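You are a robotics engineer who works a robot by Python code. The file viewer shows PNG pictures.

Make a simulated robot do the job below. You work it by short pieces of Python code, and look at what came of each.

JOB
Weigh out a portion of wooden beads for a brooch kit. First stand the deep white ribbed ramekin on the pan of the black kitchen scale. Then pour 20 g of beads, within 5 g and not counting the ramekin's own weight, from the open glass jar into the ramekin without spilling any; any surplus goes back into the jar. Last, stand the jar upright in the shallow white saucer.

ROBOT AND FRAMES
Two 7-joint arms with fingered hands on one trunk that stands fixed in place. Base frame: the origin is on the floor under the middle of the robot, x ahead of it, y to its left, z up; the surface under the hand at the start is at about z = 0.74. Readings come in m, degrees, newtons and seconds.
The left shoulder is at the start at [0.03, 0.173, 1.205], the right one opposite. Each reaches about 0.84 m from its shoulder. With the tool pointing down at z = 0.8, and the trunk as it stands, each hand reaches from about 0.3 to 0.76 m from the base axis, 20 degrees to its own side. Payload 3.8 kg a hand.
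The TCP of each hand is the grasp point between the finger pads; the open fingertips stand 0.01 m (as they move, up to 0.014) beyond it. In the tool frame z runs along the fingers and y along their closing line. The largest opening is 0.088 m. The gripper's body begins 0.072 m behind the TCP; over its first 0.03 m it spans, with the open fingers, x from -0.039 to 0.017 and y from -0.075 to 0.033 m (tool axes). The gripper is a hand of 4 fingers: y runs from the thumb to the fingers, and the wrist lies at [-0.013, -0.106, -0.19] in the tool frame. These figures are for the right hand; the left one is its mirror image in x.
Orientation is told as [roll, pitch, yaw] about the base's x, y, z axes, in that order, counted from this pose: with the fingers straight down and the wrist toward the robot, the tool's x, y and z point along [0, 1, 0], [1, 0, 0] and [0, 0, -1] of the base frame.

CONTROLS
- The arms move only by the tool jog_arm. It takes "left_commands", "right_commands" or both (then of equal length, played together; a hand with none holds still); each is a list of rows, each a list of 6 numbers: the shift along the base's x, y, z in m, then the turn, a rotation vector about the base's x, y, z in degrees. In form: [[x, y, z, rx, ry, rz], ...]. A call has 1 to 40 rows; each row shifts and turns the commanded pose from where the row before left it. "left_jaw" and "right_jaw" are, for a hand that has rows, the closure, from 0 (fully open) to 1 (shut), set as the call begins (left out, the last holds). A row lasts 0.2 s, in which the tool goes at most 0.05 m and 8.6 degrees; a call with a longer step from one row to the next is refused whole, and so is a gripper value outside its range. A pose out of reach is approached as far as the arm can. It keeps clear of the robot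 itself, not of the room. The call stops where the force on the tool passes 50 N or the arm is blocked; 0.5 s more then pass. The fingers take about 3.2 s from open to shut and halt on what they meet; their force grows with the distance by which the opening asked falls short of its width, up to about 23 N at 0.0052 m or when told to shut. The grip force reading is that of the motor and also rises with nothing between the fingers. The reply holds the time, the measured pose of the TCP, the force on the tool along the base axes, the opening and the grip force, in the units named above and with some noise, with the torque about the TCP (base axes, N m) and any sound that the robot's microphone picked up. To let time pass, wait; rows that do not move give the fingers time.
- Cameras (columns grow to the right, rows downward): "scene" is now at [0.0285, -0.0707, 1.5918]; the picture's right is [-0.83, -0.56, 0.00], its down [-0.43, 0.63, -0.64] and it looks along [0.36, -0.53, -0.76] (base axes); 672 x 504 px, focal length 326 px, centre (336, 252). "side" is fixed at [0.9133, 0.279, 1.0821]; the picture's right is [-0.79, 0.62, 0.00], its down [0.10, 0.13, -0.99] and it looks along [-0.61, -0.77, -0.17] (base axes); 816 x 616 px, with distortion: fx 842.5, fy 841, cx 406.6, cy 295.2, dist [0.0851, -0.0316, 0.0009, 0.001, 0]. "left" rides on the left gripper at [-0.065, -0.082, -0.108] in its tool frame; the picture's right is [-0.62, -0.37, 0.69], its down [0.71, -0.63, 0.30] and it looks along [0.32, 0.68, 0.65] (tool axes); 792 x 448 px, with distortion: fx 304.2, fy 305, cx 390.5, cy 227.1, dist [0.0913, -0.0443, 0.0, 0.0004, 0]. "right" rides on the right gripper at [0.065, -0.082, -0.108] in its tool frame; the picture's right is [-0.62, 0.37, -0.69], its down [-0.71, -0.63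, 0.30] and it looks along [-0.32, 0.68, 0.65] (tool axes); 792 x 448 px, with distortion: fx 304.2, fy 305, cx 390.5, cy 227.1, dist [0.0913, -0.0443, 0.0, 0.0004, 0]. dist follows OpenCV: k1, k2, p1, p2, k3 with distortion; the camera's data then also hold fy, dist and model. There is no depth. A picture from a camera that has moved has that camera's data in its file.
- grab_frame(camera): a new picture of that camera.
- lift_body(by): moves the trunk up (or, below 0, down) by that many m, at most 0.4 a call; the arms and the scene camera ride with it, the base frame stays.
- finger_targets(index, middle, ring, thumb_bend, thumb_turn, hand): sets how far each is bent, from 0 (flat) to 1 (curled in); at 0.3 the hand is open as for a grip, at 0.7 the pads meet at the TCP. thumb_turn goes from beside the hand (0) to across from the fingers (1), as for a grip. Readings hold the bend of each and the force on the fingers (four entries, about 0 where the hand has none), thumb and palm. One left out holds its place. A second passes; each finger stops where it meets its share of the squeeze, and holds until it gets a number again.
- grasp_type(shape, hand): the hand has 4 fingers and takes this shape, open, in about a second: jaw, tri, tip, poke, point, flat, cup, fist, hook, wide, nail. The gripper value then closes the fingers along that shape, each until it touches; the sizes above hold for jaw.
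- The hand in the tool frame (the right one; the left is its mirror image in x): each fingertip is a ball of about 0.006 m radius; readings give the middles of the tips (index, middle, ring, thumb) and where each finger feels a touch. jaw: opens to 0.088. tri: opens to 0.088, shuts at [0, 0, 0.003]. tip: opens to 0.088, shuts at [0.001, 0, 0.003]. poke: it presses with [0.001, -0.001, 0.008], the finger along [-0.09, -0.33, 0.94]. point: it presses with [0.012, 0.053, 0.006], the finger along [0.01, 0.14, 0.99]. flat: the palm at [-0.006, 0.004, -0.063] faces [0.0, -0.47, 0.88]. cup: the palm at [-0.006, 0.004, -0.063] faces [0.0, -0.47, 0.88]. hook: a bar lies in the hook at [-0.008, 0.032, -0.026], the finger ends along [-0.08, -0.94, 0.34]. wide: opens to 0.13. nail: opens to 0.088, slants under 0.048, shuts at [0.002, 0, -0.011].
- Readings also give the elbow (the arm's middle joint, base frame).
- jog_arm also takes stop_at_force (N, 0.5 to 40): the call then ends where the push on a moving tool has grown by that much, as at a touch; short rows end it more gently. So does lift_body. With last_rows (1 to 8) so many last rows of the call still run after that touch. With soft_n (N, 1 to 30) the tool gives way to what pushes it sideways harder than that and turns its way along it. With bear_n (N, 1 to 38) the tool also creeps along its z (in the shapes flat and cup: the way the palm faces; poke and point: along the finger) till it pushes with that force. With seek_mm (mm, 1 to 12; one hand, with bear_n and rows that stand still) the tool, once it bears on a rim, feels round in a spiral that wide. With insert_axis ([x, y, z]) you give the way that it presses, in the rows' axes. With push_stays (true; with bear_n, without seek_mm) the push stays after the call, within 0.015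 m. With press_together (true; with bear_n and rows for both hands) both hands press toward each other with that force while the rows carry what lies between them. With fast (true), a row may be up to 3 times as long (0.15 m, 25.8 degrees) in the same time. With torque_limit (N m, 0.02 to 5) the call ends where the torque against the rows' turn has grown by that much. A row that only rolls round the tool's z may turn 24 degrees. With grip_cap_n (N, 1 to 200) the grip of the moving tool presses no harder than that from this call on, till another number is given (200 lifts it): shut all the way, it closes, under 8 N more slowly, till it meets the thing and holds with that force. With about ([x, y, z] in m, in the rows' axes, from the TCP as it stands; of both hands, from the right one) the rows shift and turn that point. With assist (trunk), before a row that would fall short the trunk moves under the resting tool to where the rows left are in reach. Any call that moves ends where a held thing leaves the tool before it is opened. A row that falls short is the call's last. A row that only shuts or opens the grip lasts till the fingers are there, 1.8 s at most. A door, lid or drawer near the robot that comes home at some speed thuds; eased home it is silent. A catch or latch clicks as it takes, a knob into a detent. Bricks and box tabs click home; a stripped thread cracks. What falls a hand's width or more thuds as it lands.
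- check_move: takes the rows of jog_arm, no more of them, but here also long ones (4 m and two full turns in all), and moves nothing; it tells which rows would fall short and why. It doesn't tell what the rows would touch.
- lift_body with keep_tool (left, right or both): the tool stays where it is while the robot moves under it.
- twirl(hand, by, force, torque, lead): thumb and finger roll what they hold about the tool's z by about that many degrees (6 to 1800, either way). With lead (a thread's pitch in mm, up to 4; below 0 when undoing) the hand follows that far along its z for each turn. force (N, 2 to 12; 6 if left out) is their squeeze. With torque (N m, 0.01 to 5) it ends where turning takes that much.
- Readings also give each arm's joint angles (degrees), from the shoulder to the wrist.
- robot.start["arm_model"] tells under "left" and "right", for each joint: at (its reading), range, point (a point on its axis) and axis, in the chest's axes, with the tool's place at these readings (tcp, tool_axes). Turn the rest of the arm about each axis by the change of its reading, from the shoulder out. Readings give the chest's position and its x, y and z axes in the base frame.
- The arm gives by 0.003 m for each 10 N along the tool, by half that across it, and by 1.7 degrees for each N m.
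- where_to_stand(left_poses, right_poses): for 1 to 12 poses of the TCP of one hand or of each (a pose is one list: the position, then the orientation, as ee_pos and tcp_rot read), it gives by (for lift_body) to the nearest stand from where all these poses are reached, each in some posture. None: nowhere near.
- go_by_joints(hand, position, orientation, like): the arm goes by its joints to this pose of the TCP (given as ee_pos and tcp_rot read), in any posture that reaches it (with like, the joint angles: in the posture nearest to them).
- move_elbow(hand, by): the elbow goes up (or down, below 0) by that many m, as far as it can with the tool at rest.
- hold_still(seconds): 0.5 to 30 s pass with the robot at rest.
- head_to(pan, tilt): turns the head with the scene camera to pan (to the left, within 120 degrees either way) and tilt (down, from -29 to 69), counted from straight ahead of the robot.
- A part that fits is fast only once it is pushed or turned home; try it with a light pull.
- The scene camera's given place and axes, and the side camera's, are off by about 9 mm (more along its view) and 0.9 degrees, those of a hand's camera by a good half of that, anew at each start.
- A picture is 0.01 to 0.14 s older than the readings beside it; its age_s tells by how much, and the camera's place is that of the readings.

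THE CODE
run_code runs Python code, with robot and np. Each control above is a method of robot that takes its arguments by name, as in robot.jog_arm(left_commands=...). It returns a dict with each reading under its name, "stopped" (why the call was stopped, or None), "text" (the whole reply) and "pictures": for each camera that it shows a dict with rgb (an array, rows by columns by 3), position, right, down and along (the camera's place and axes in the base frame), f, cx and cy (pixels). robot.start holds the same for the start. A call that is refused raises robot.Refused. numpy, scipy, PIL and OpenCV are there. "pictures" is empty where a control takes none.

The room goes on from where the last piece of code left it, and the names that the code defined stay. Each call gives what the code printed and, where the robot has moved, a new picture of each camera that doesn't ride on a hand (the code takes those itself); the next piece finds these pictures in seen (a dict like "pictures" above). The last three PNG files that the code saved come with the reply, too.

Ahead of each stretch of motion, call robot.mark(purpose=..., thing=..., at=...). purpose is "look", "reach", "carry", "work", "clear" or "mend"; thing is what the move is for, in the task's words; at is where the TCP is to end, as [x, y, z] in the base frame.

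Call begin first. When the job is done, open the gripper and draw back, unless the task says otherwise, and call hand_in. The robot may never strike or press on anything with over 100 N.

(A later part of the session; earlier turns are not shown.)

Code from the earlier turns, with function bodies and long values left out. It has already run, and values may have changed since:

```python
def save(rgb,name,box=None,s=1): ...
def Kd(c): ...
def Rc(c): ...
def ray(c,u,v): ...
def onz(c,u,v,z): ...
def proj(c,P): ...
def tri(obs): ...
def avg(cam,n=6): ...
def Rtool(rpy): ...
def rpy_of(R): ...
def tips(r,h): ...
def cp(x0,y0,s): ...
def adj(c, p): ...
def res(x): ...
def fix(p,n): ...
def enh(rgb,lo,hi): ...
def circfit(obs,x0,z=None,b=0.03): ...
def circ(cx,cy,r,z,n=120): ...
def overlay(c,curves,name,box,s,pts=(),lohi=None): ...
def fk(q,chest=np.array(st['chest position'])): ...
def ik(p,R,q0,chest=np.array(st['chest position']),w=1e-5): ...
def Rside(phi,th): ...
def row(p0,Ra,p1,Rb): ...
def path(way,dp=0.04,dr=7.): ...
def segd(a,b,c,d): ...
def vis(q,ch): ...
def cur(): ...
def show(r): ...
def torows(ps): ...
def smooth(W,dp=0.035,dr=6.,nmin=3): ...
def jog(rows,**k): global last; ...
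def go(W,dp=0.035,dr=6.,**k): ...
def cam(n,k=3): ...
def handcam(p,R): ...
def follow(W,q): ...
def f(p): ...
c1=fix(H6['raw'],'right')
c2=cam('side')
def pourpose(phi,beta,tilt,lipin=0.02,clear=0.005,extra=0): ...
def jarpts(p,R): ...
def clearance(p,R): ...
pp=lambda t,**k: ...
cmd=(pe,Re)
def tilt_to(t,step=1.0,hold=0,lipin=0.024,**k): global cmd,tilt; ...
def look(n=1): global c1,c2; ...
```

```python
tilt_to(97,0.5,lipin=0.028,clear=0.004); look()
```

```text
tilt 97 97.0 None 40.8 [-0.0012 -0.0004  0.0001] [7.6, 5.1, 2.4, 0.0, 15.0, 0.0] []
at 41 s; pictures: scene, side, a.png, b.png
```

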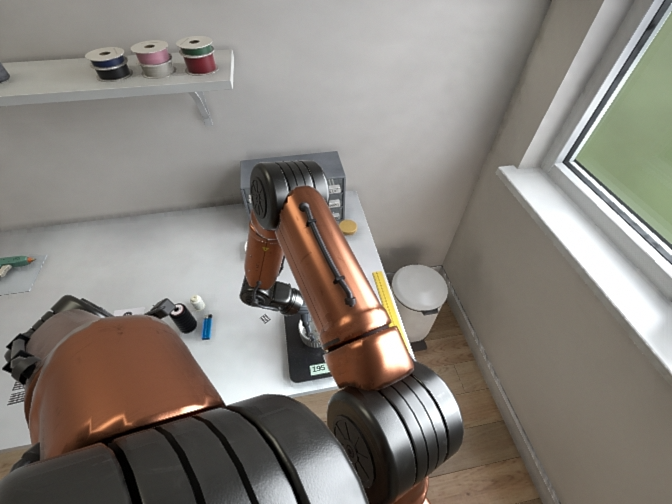

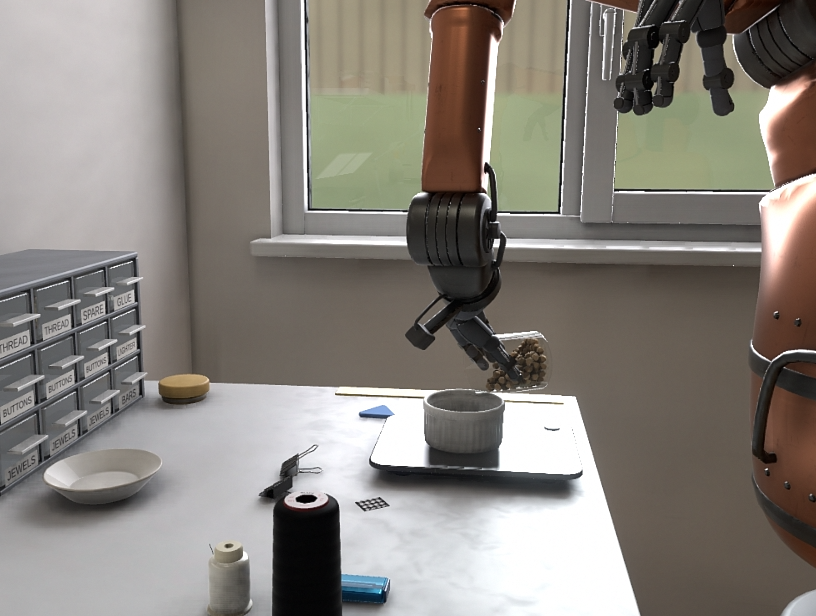

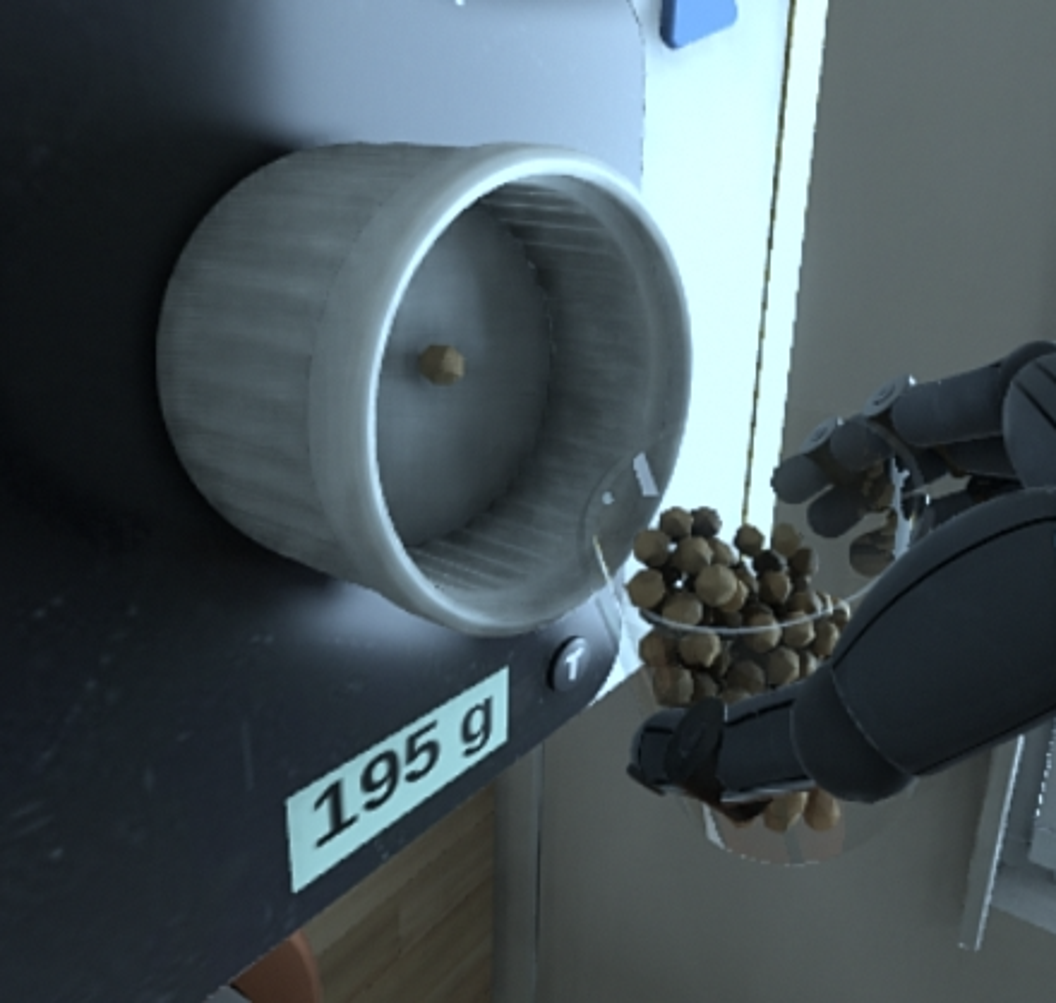

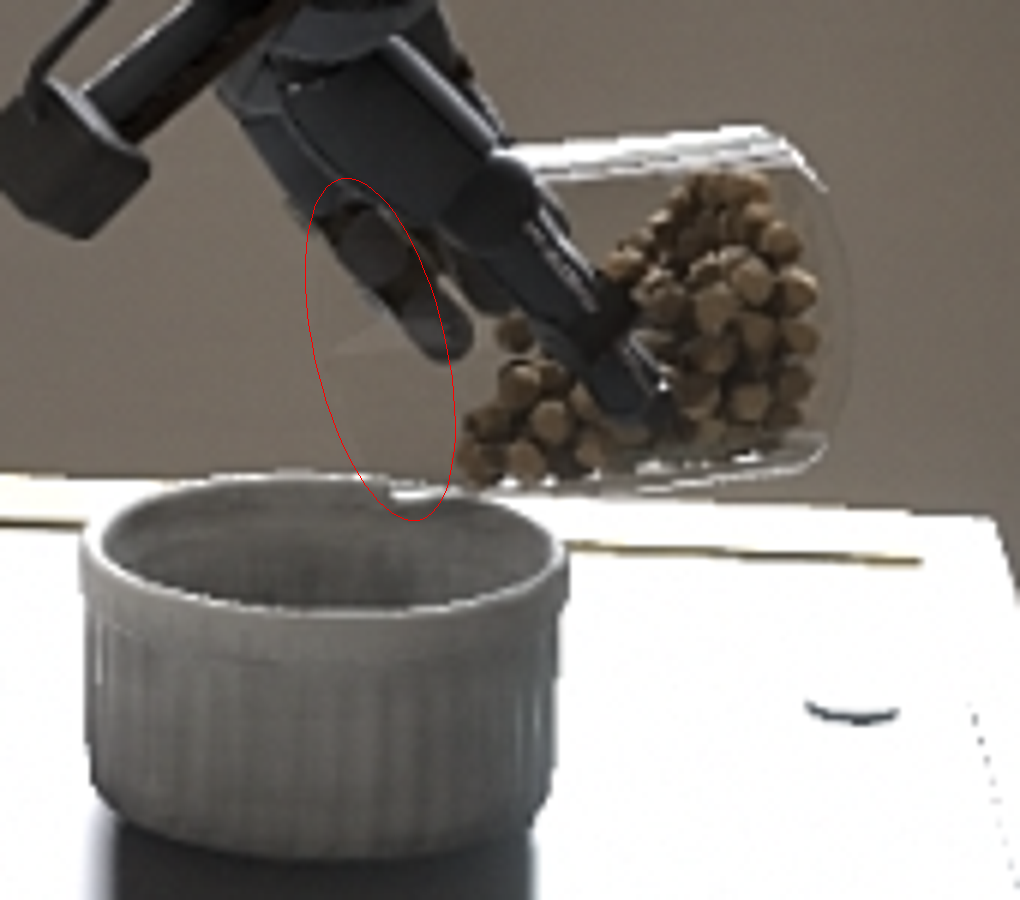

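```python
tilt_to(100,0.5,lipin=0.028,clear=0.003); look()
```

```text
tilt 100 99.8 None 42.3 [-0.001   0.0016  0.0008] [7.8, 5.2, 2.4, 0.0, 15.0, 0.0] []
at 42 s; pictures: scene, side, a.png, b.png
```

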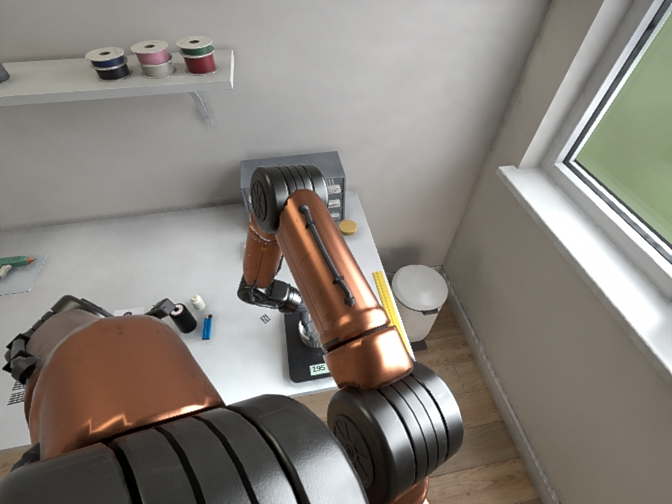

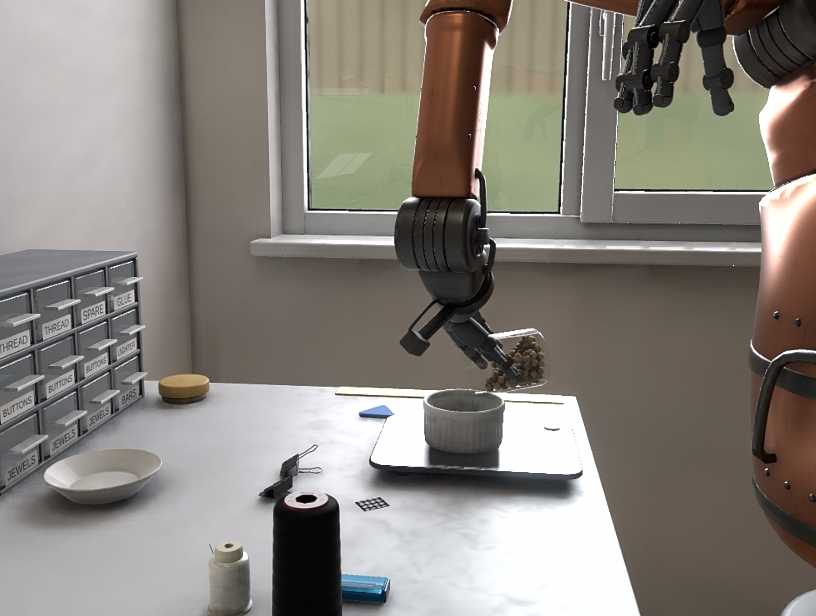

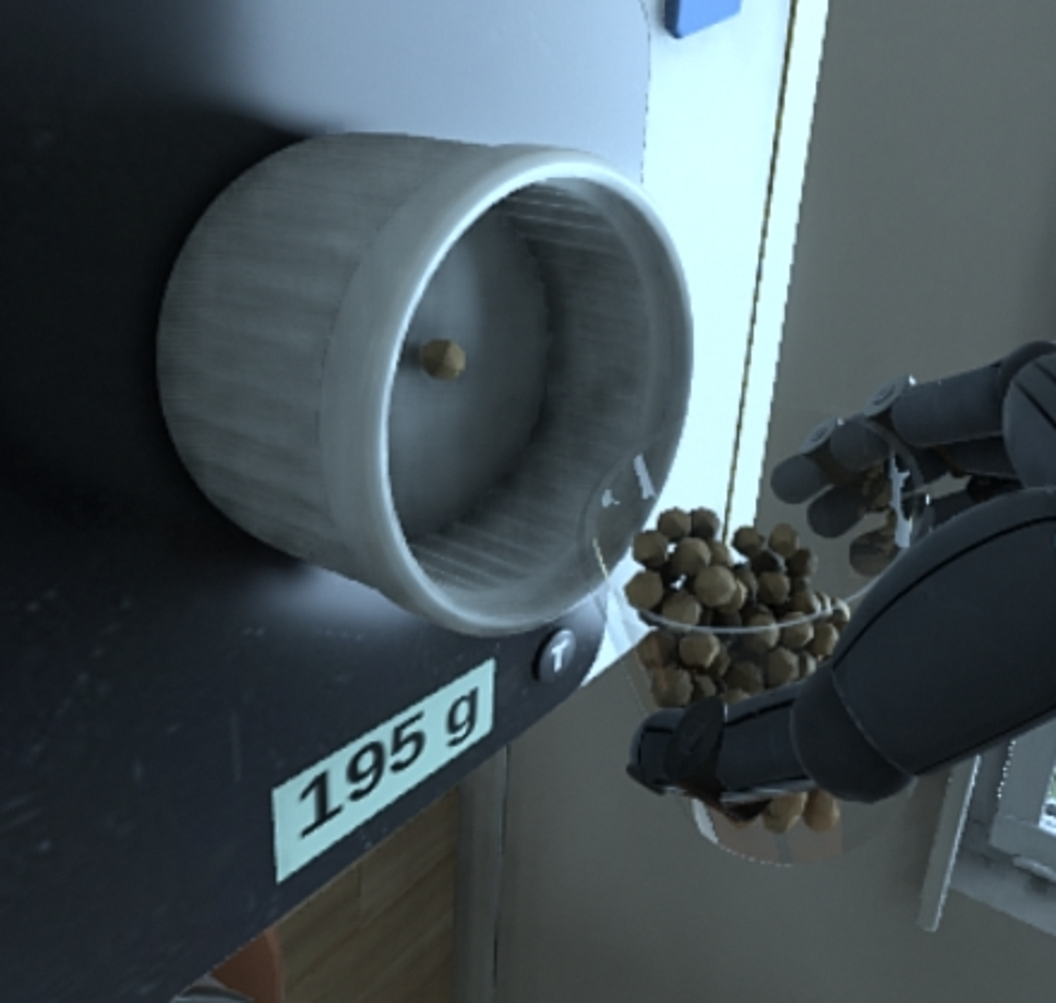

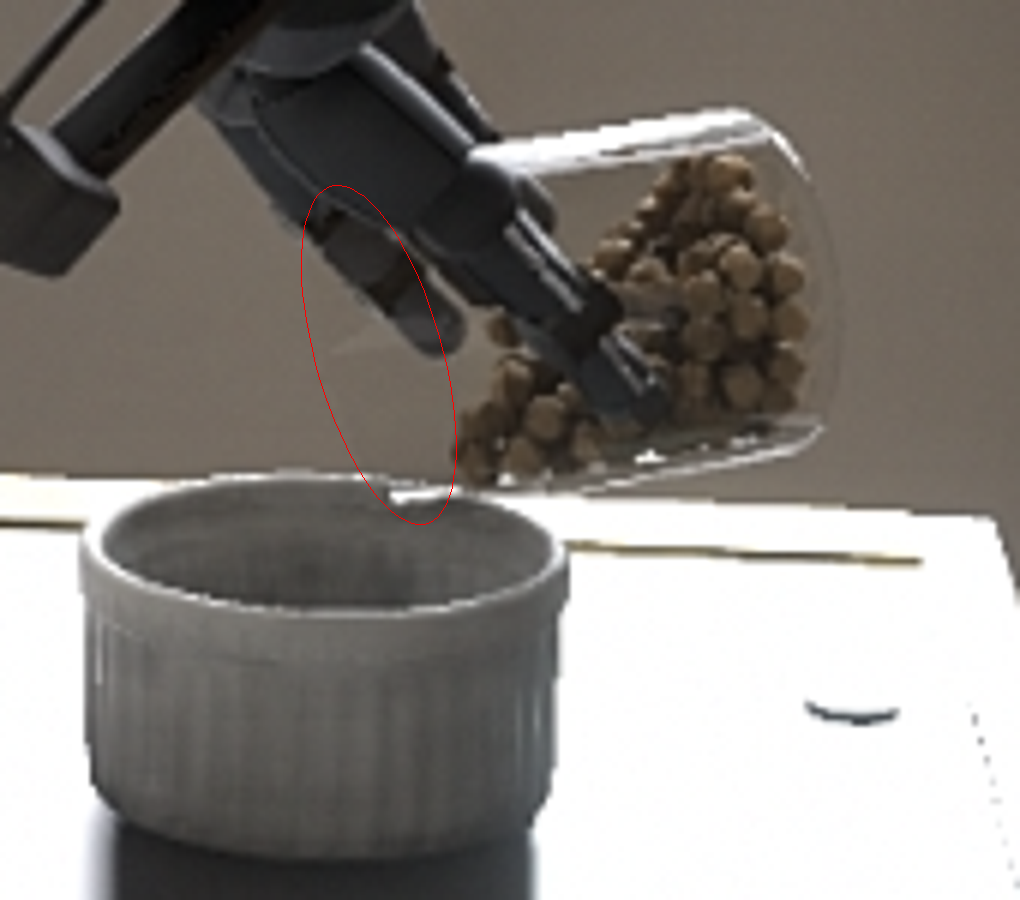

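```python
tilt_to(102.5,0.5,lipin=0.028,clear=0.002); look()
```

```text
tilt 102.5 102.6 None 43.5 [-0.0013 -0.0001 -0.0003] [7.7, 5.3, 2.5, 0.0, 15.0, 0.0] []
at 44 s; pictures: scene, side, a.png, b.png
```

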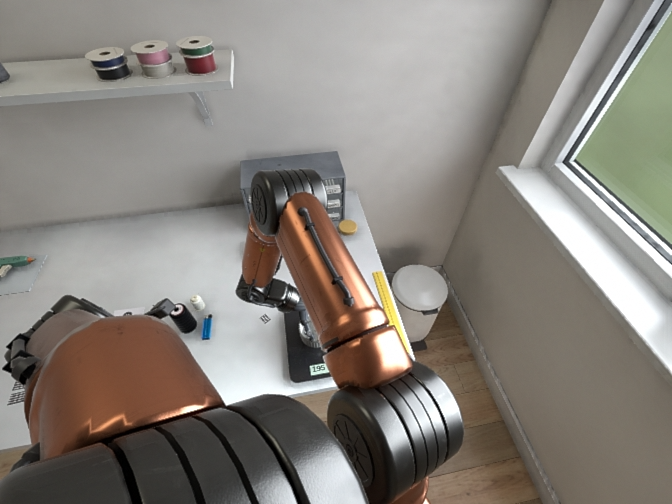

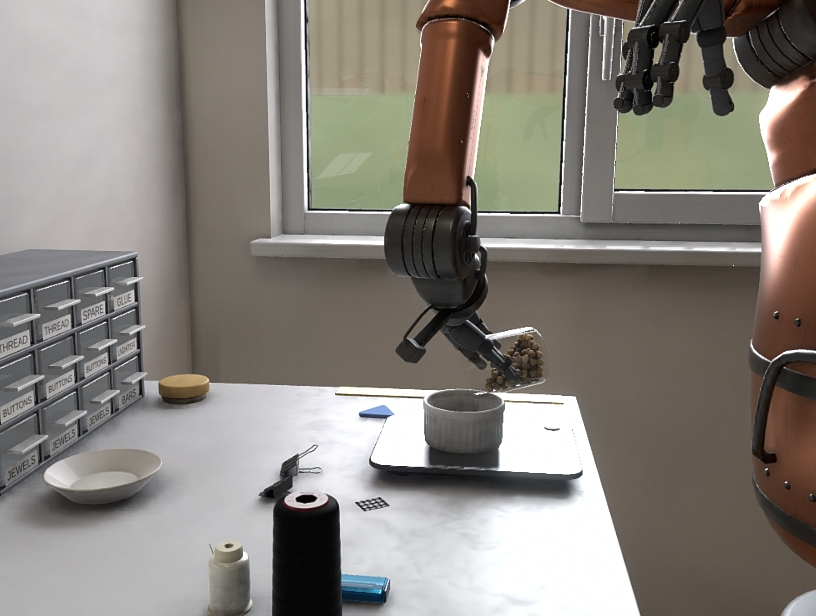

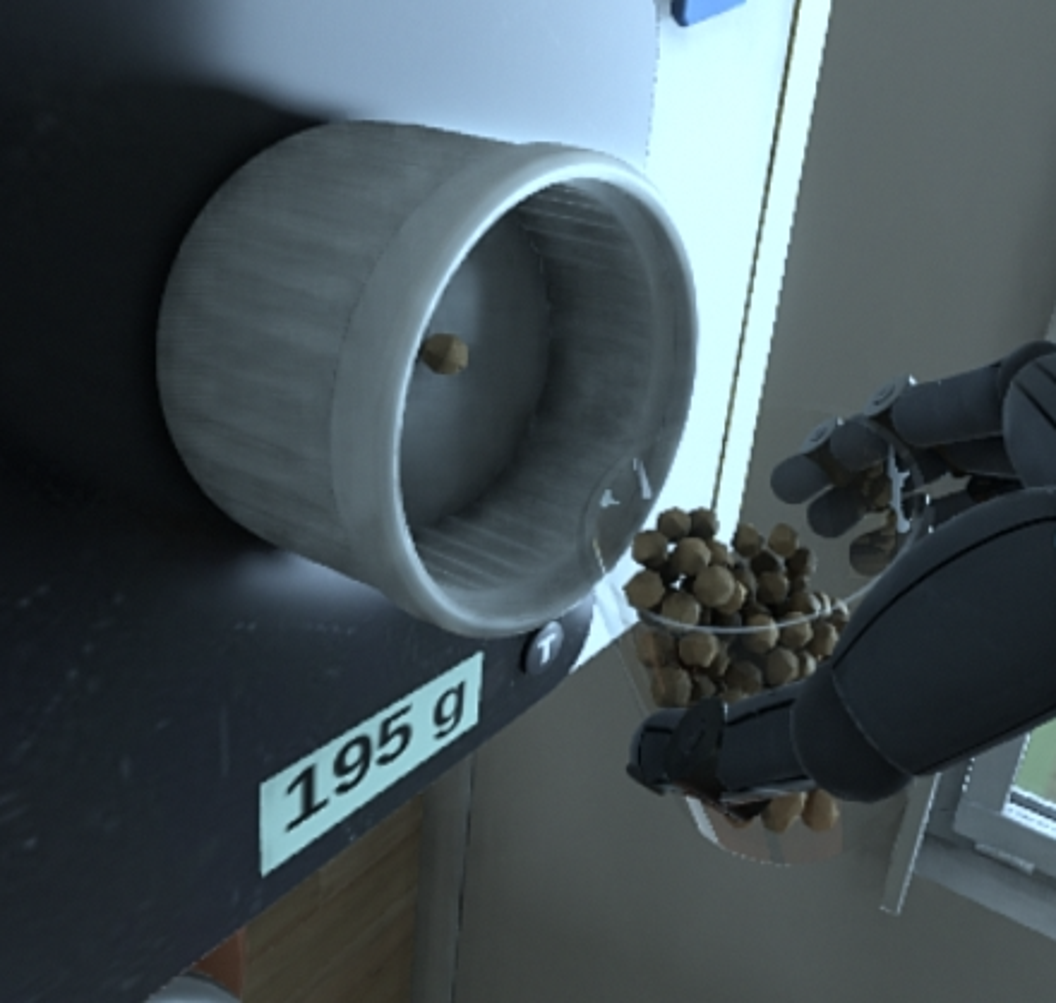

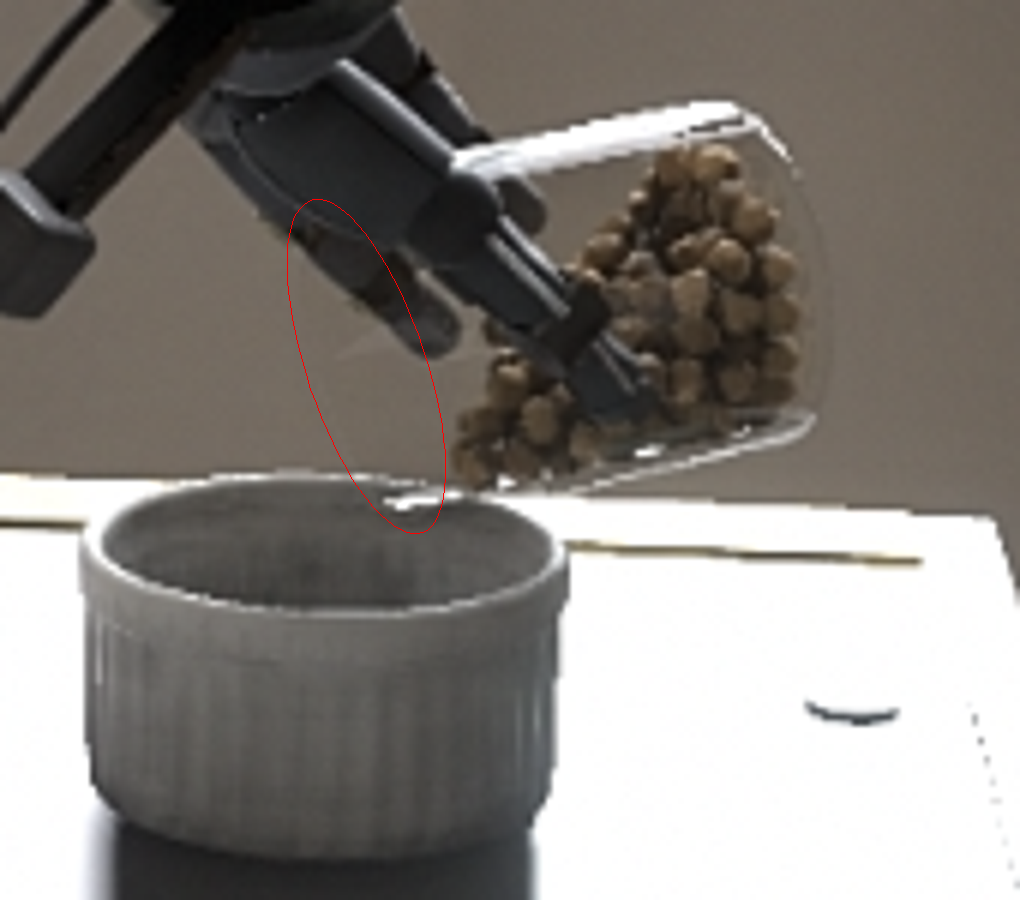

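```python
tilt_to(105,0.5,lipin=0.028,clear=0.002); look()
```

```text
tilt 105 105.1 None 44.9 [ 0.0003  0.0008 -0.0006] [8.4, 5.3, 1.6, 0.0, 15.0, 0.0] []
at 46 s; pictures: scene, side, a.png, b.png
```

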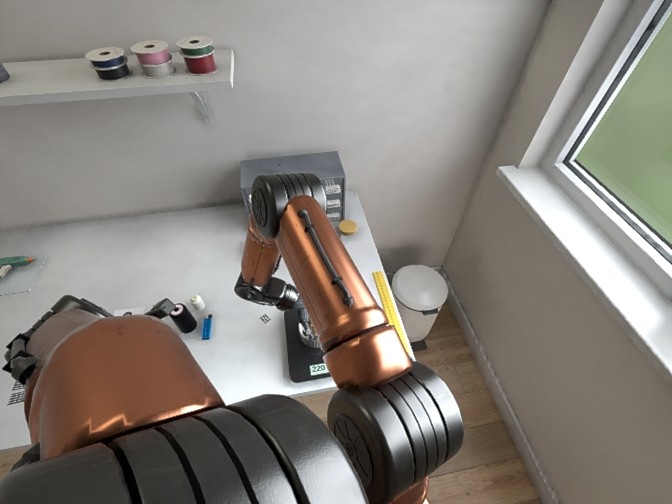

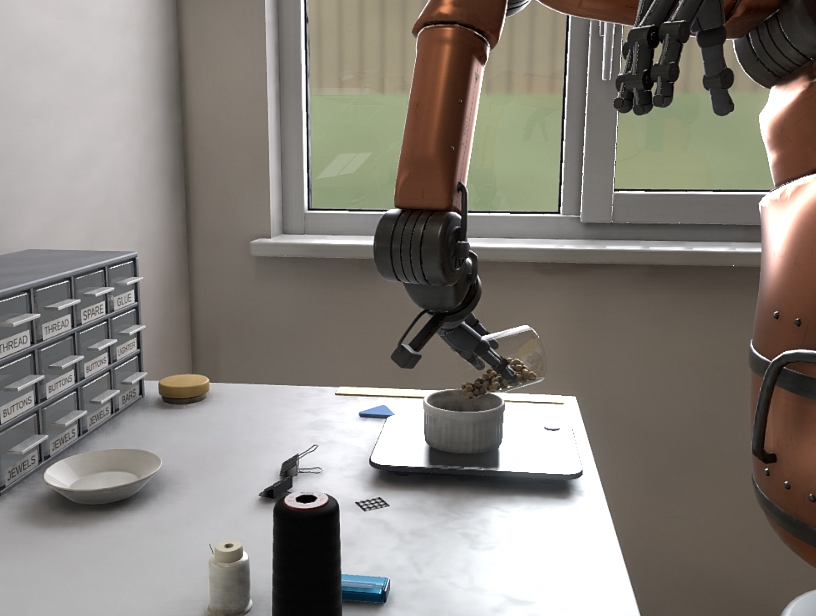

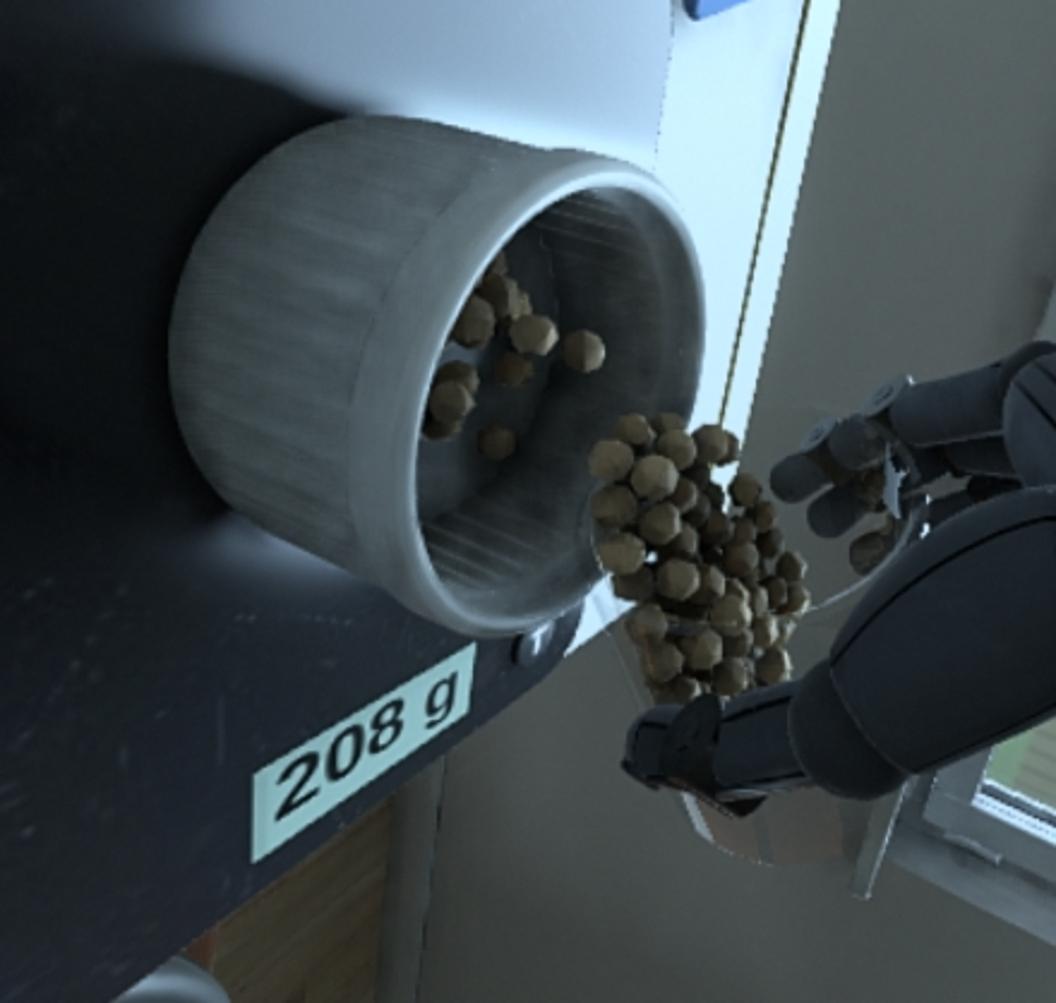

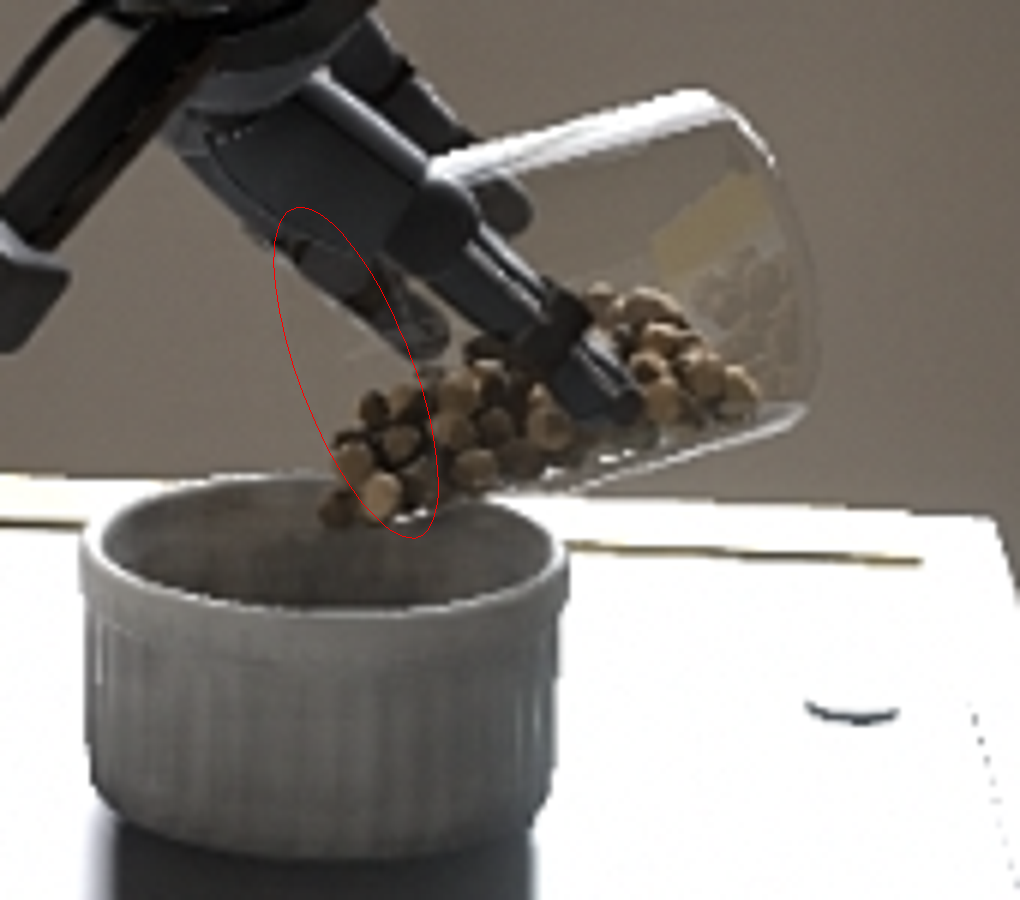

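```python
look(); save(c1['rgb'],'c.png',None,1.6)
```

```text
at 47 s; pictures: a.png, b.png, c.png
```

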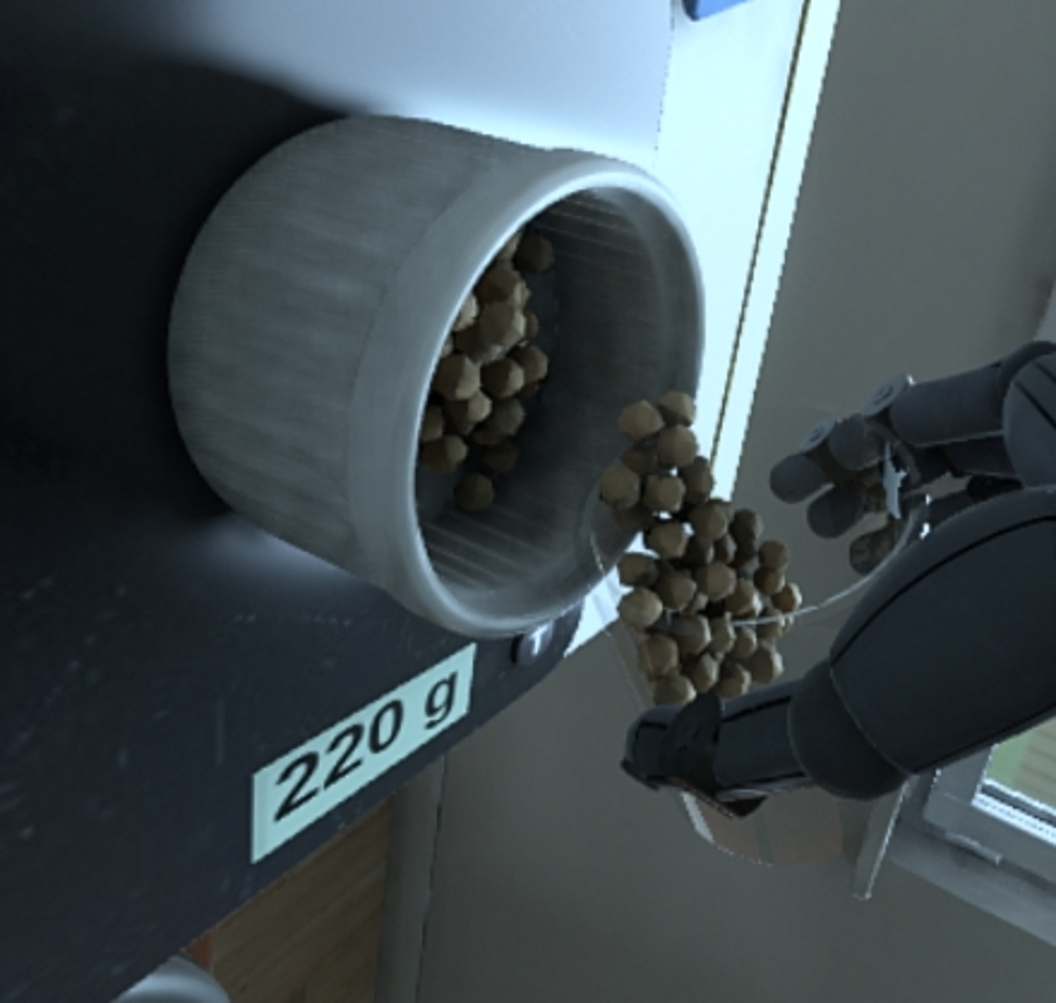

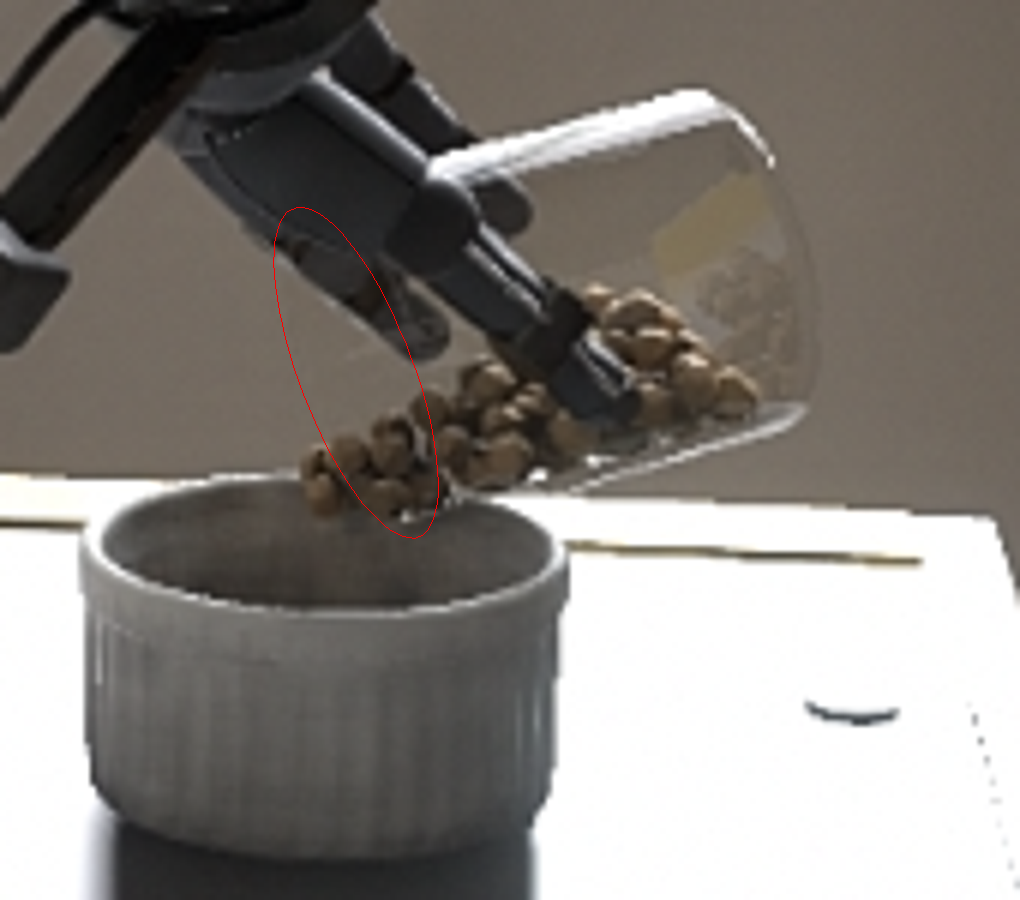

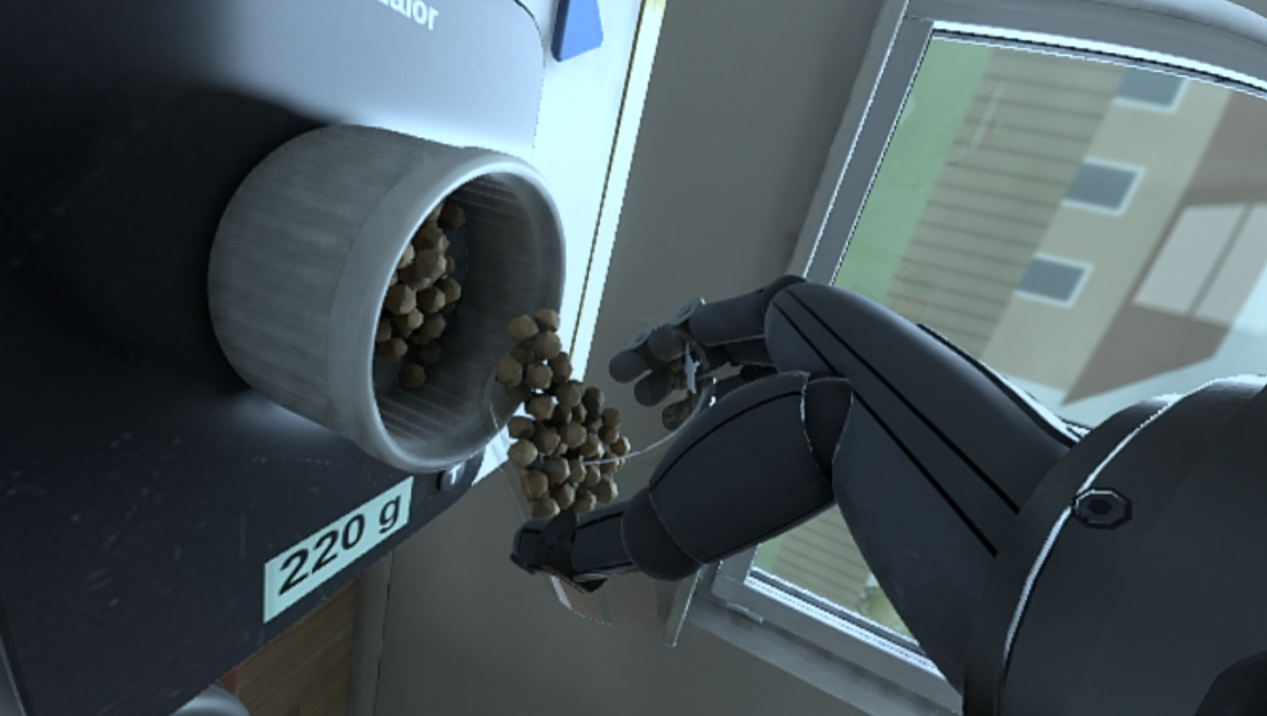

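```python
ts=[104.5,103.5,102,100,97,93.5,90,86,82,78,74,70,66,62,58,54,50,46,43,41,40]
ps=[cmd]+[pp(t,lipin=0.028,clear=float(np.interp(t,[60,90,105],[0.007,0.005,0.002]))) for t in ts]
print(min(clearance(*x)[0] for x in ps),min(clearance(*x)[1] for x in ps))
robot.mark(purpose='work',thing='open glass jar',at=[float(v) for v in ps[-1][0]])
r=jog(torows(ps)); cmd=ps[-1]; tilt=40; show(r)
look(2)
```

```text
0.005 0.791
stopped: None
clock: 51.5
right_ee_pos: [0.2559, -0.359, 0.8491]
right_tcp_rot: [19.8, 1.6, -105.8]
right_force: [0.8, 0.0, -2.5]
right_wrist_torque: [0.01, -0.04, 0.02]
right_finger_gap: 0.0569
right_grip_force: 15.8
right_shape: wide
right_bend: [0.44, 0.42, 0.44, 0.46, 0.99]
right_finger forces: [8.9, 5.4, 2.2, 0.1, 16.1, 0.1]
right_fingertips: [[0.0052, 0.0352, 0.0032], [-0.0085, 0.0362, 0.004], [-0.0222, 0.0349, 0.0005], [0.0011, -0.0358, 0.0014]]
right_touch: [[0.0047, 0.031, 0.0021], [-0.0089, 0.0335, 0.0032], [-0.0219, 0.0316, 0.0011], [0.0005, -0.0326, -0.0002]]
right_joint angles: [22.9, 57.5, -10.6, 143.6, 42.1, -67.0, 52.1]
right_elbow: [0.2933, -0.3356, 1.2987]
right joints allow a turn about the tool's z of: [300.0, -20.0]
trunk travel left (down, up): [-0.211, 0.379]
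chest position: [-0.0009, -0.0013, 1.2038]
head pan, tilt: [-55.6, 49.9]
at 52 s; pictures: scene, side, a.png, b.png
```

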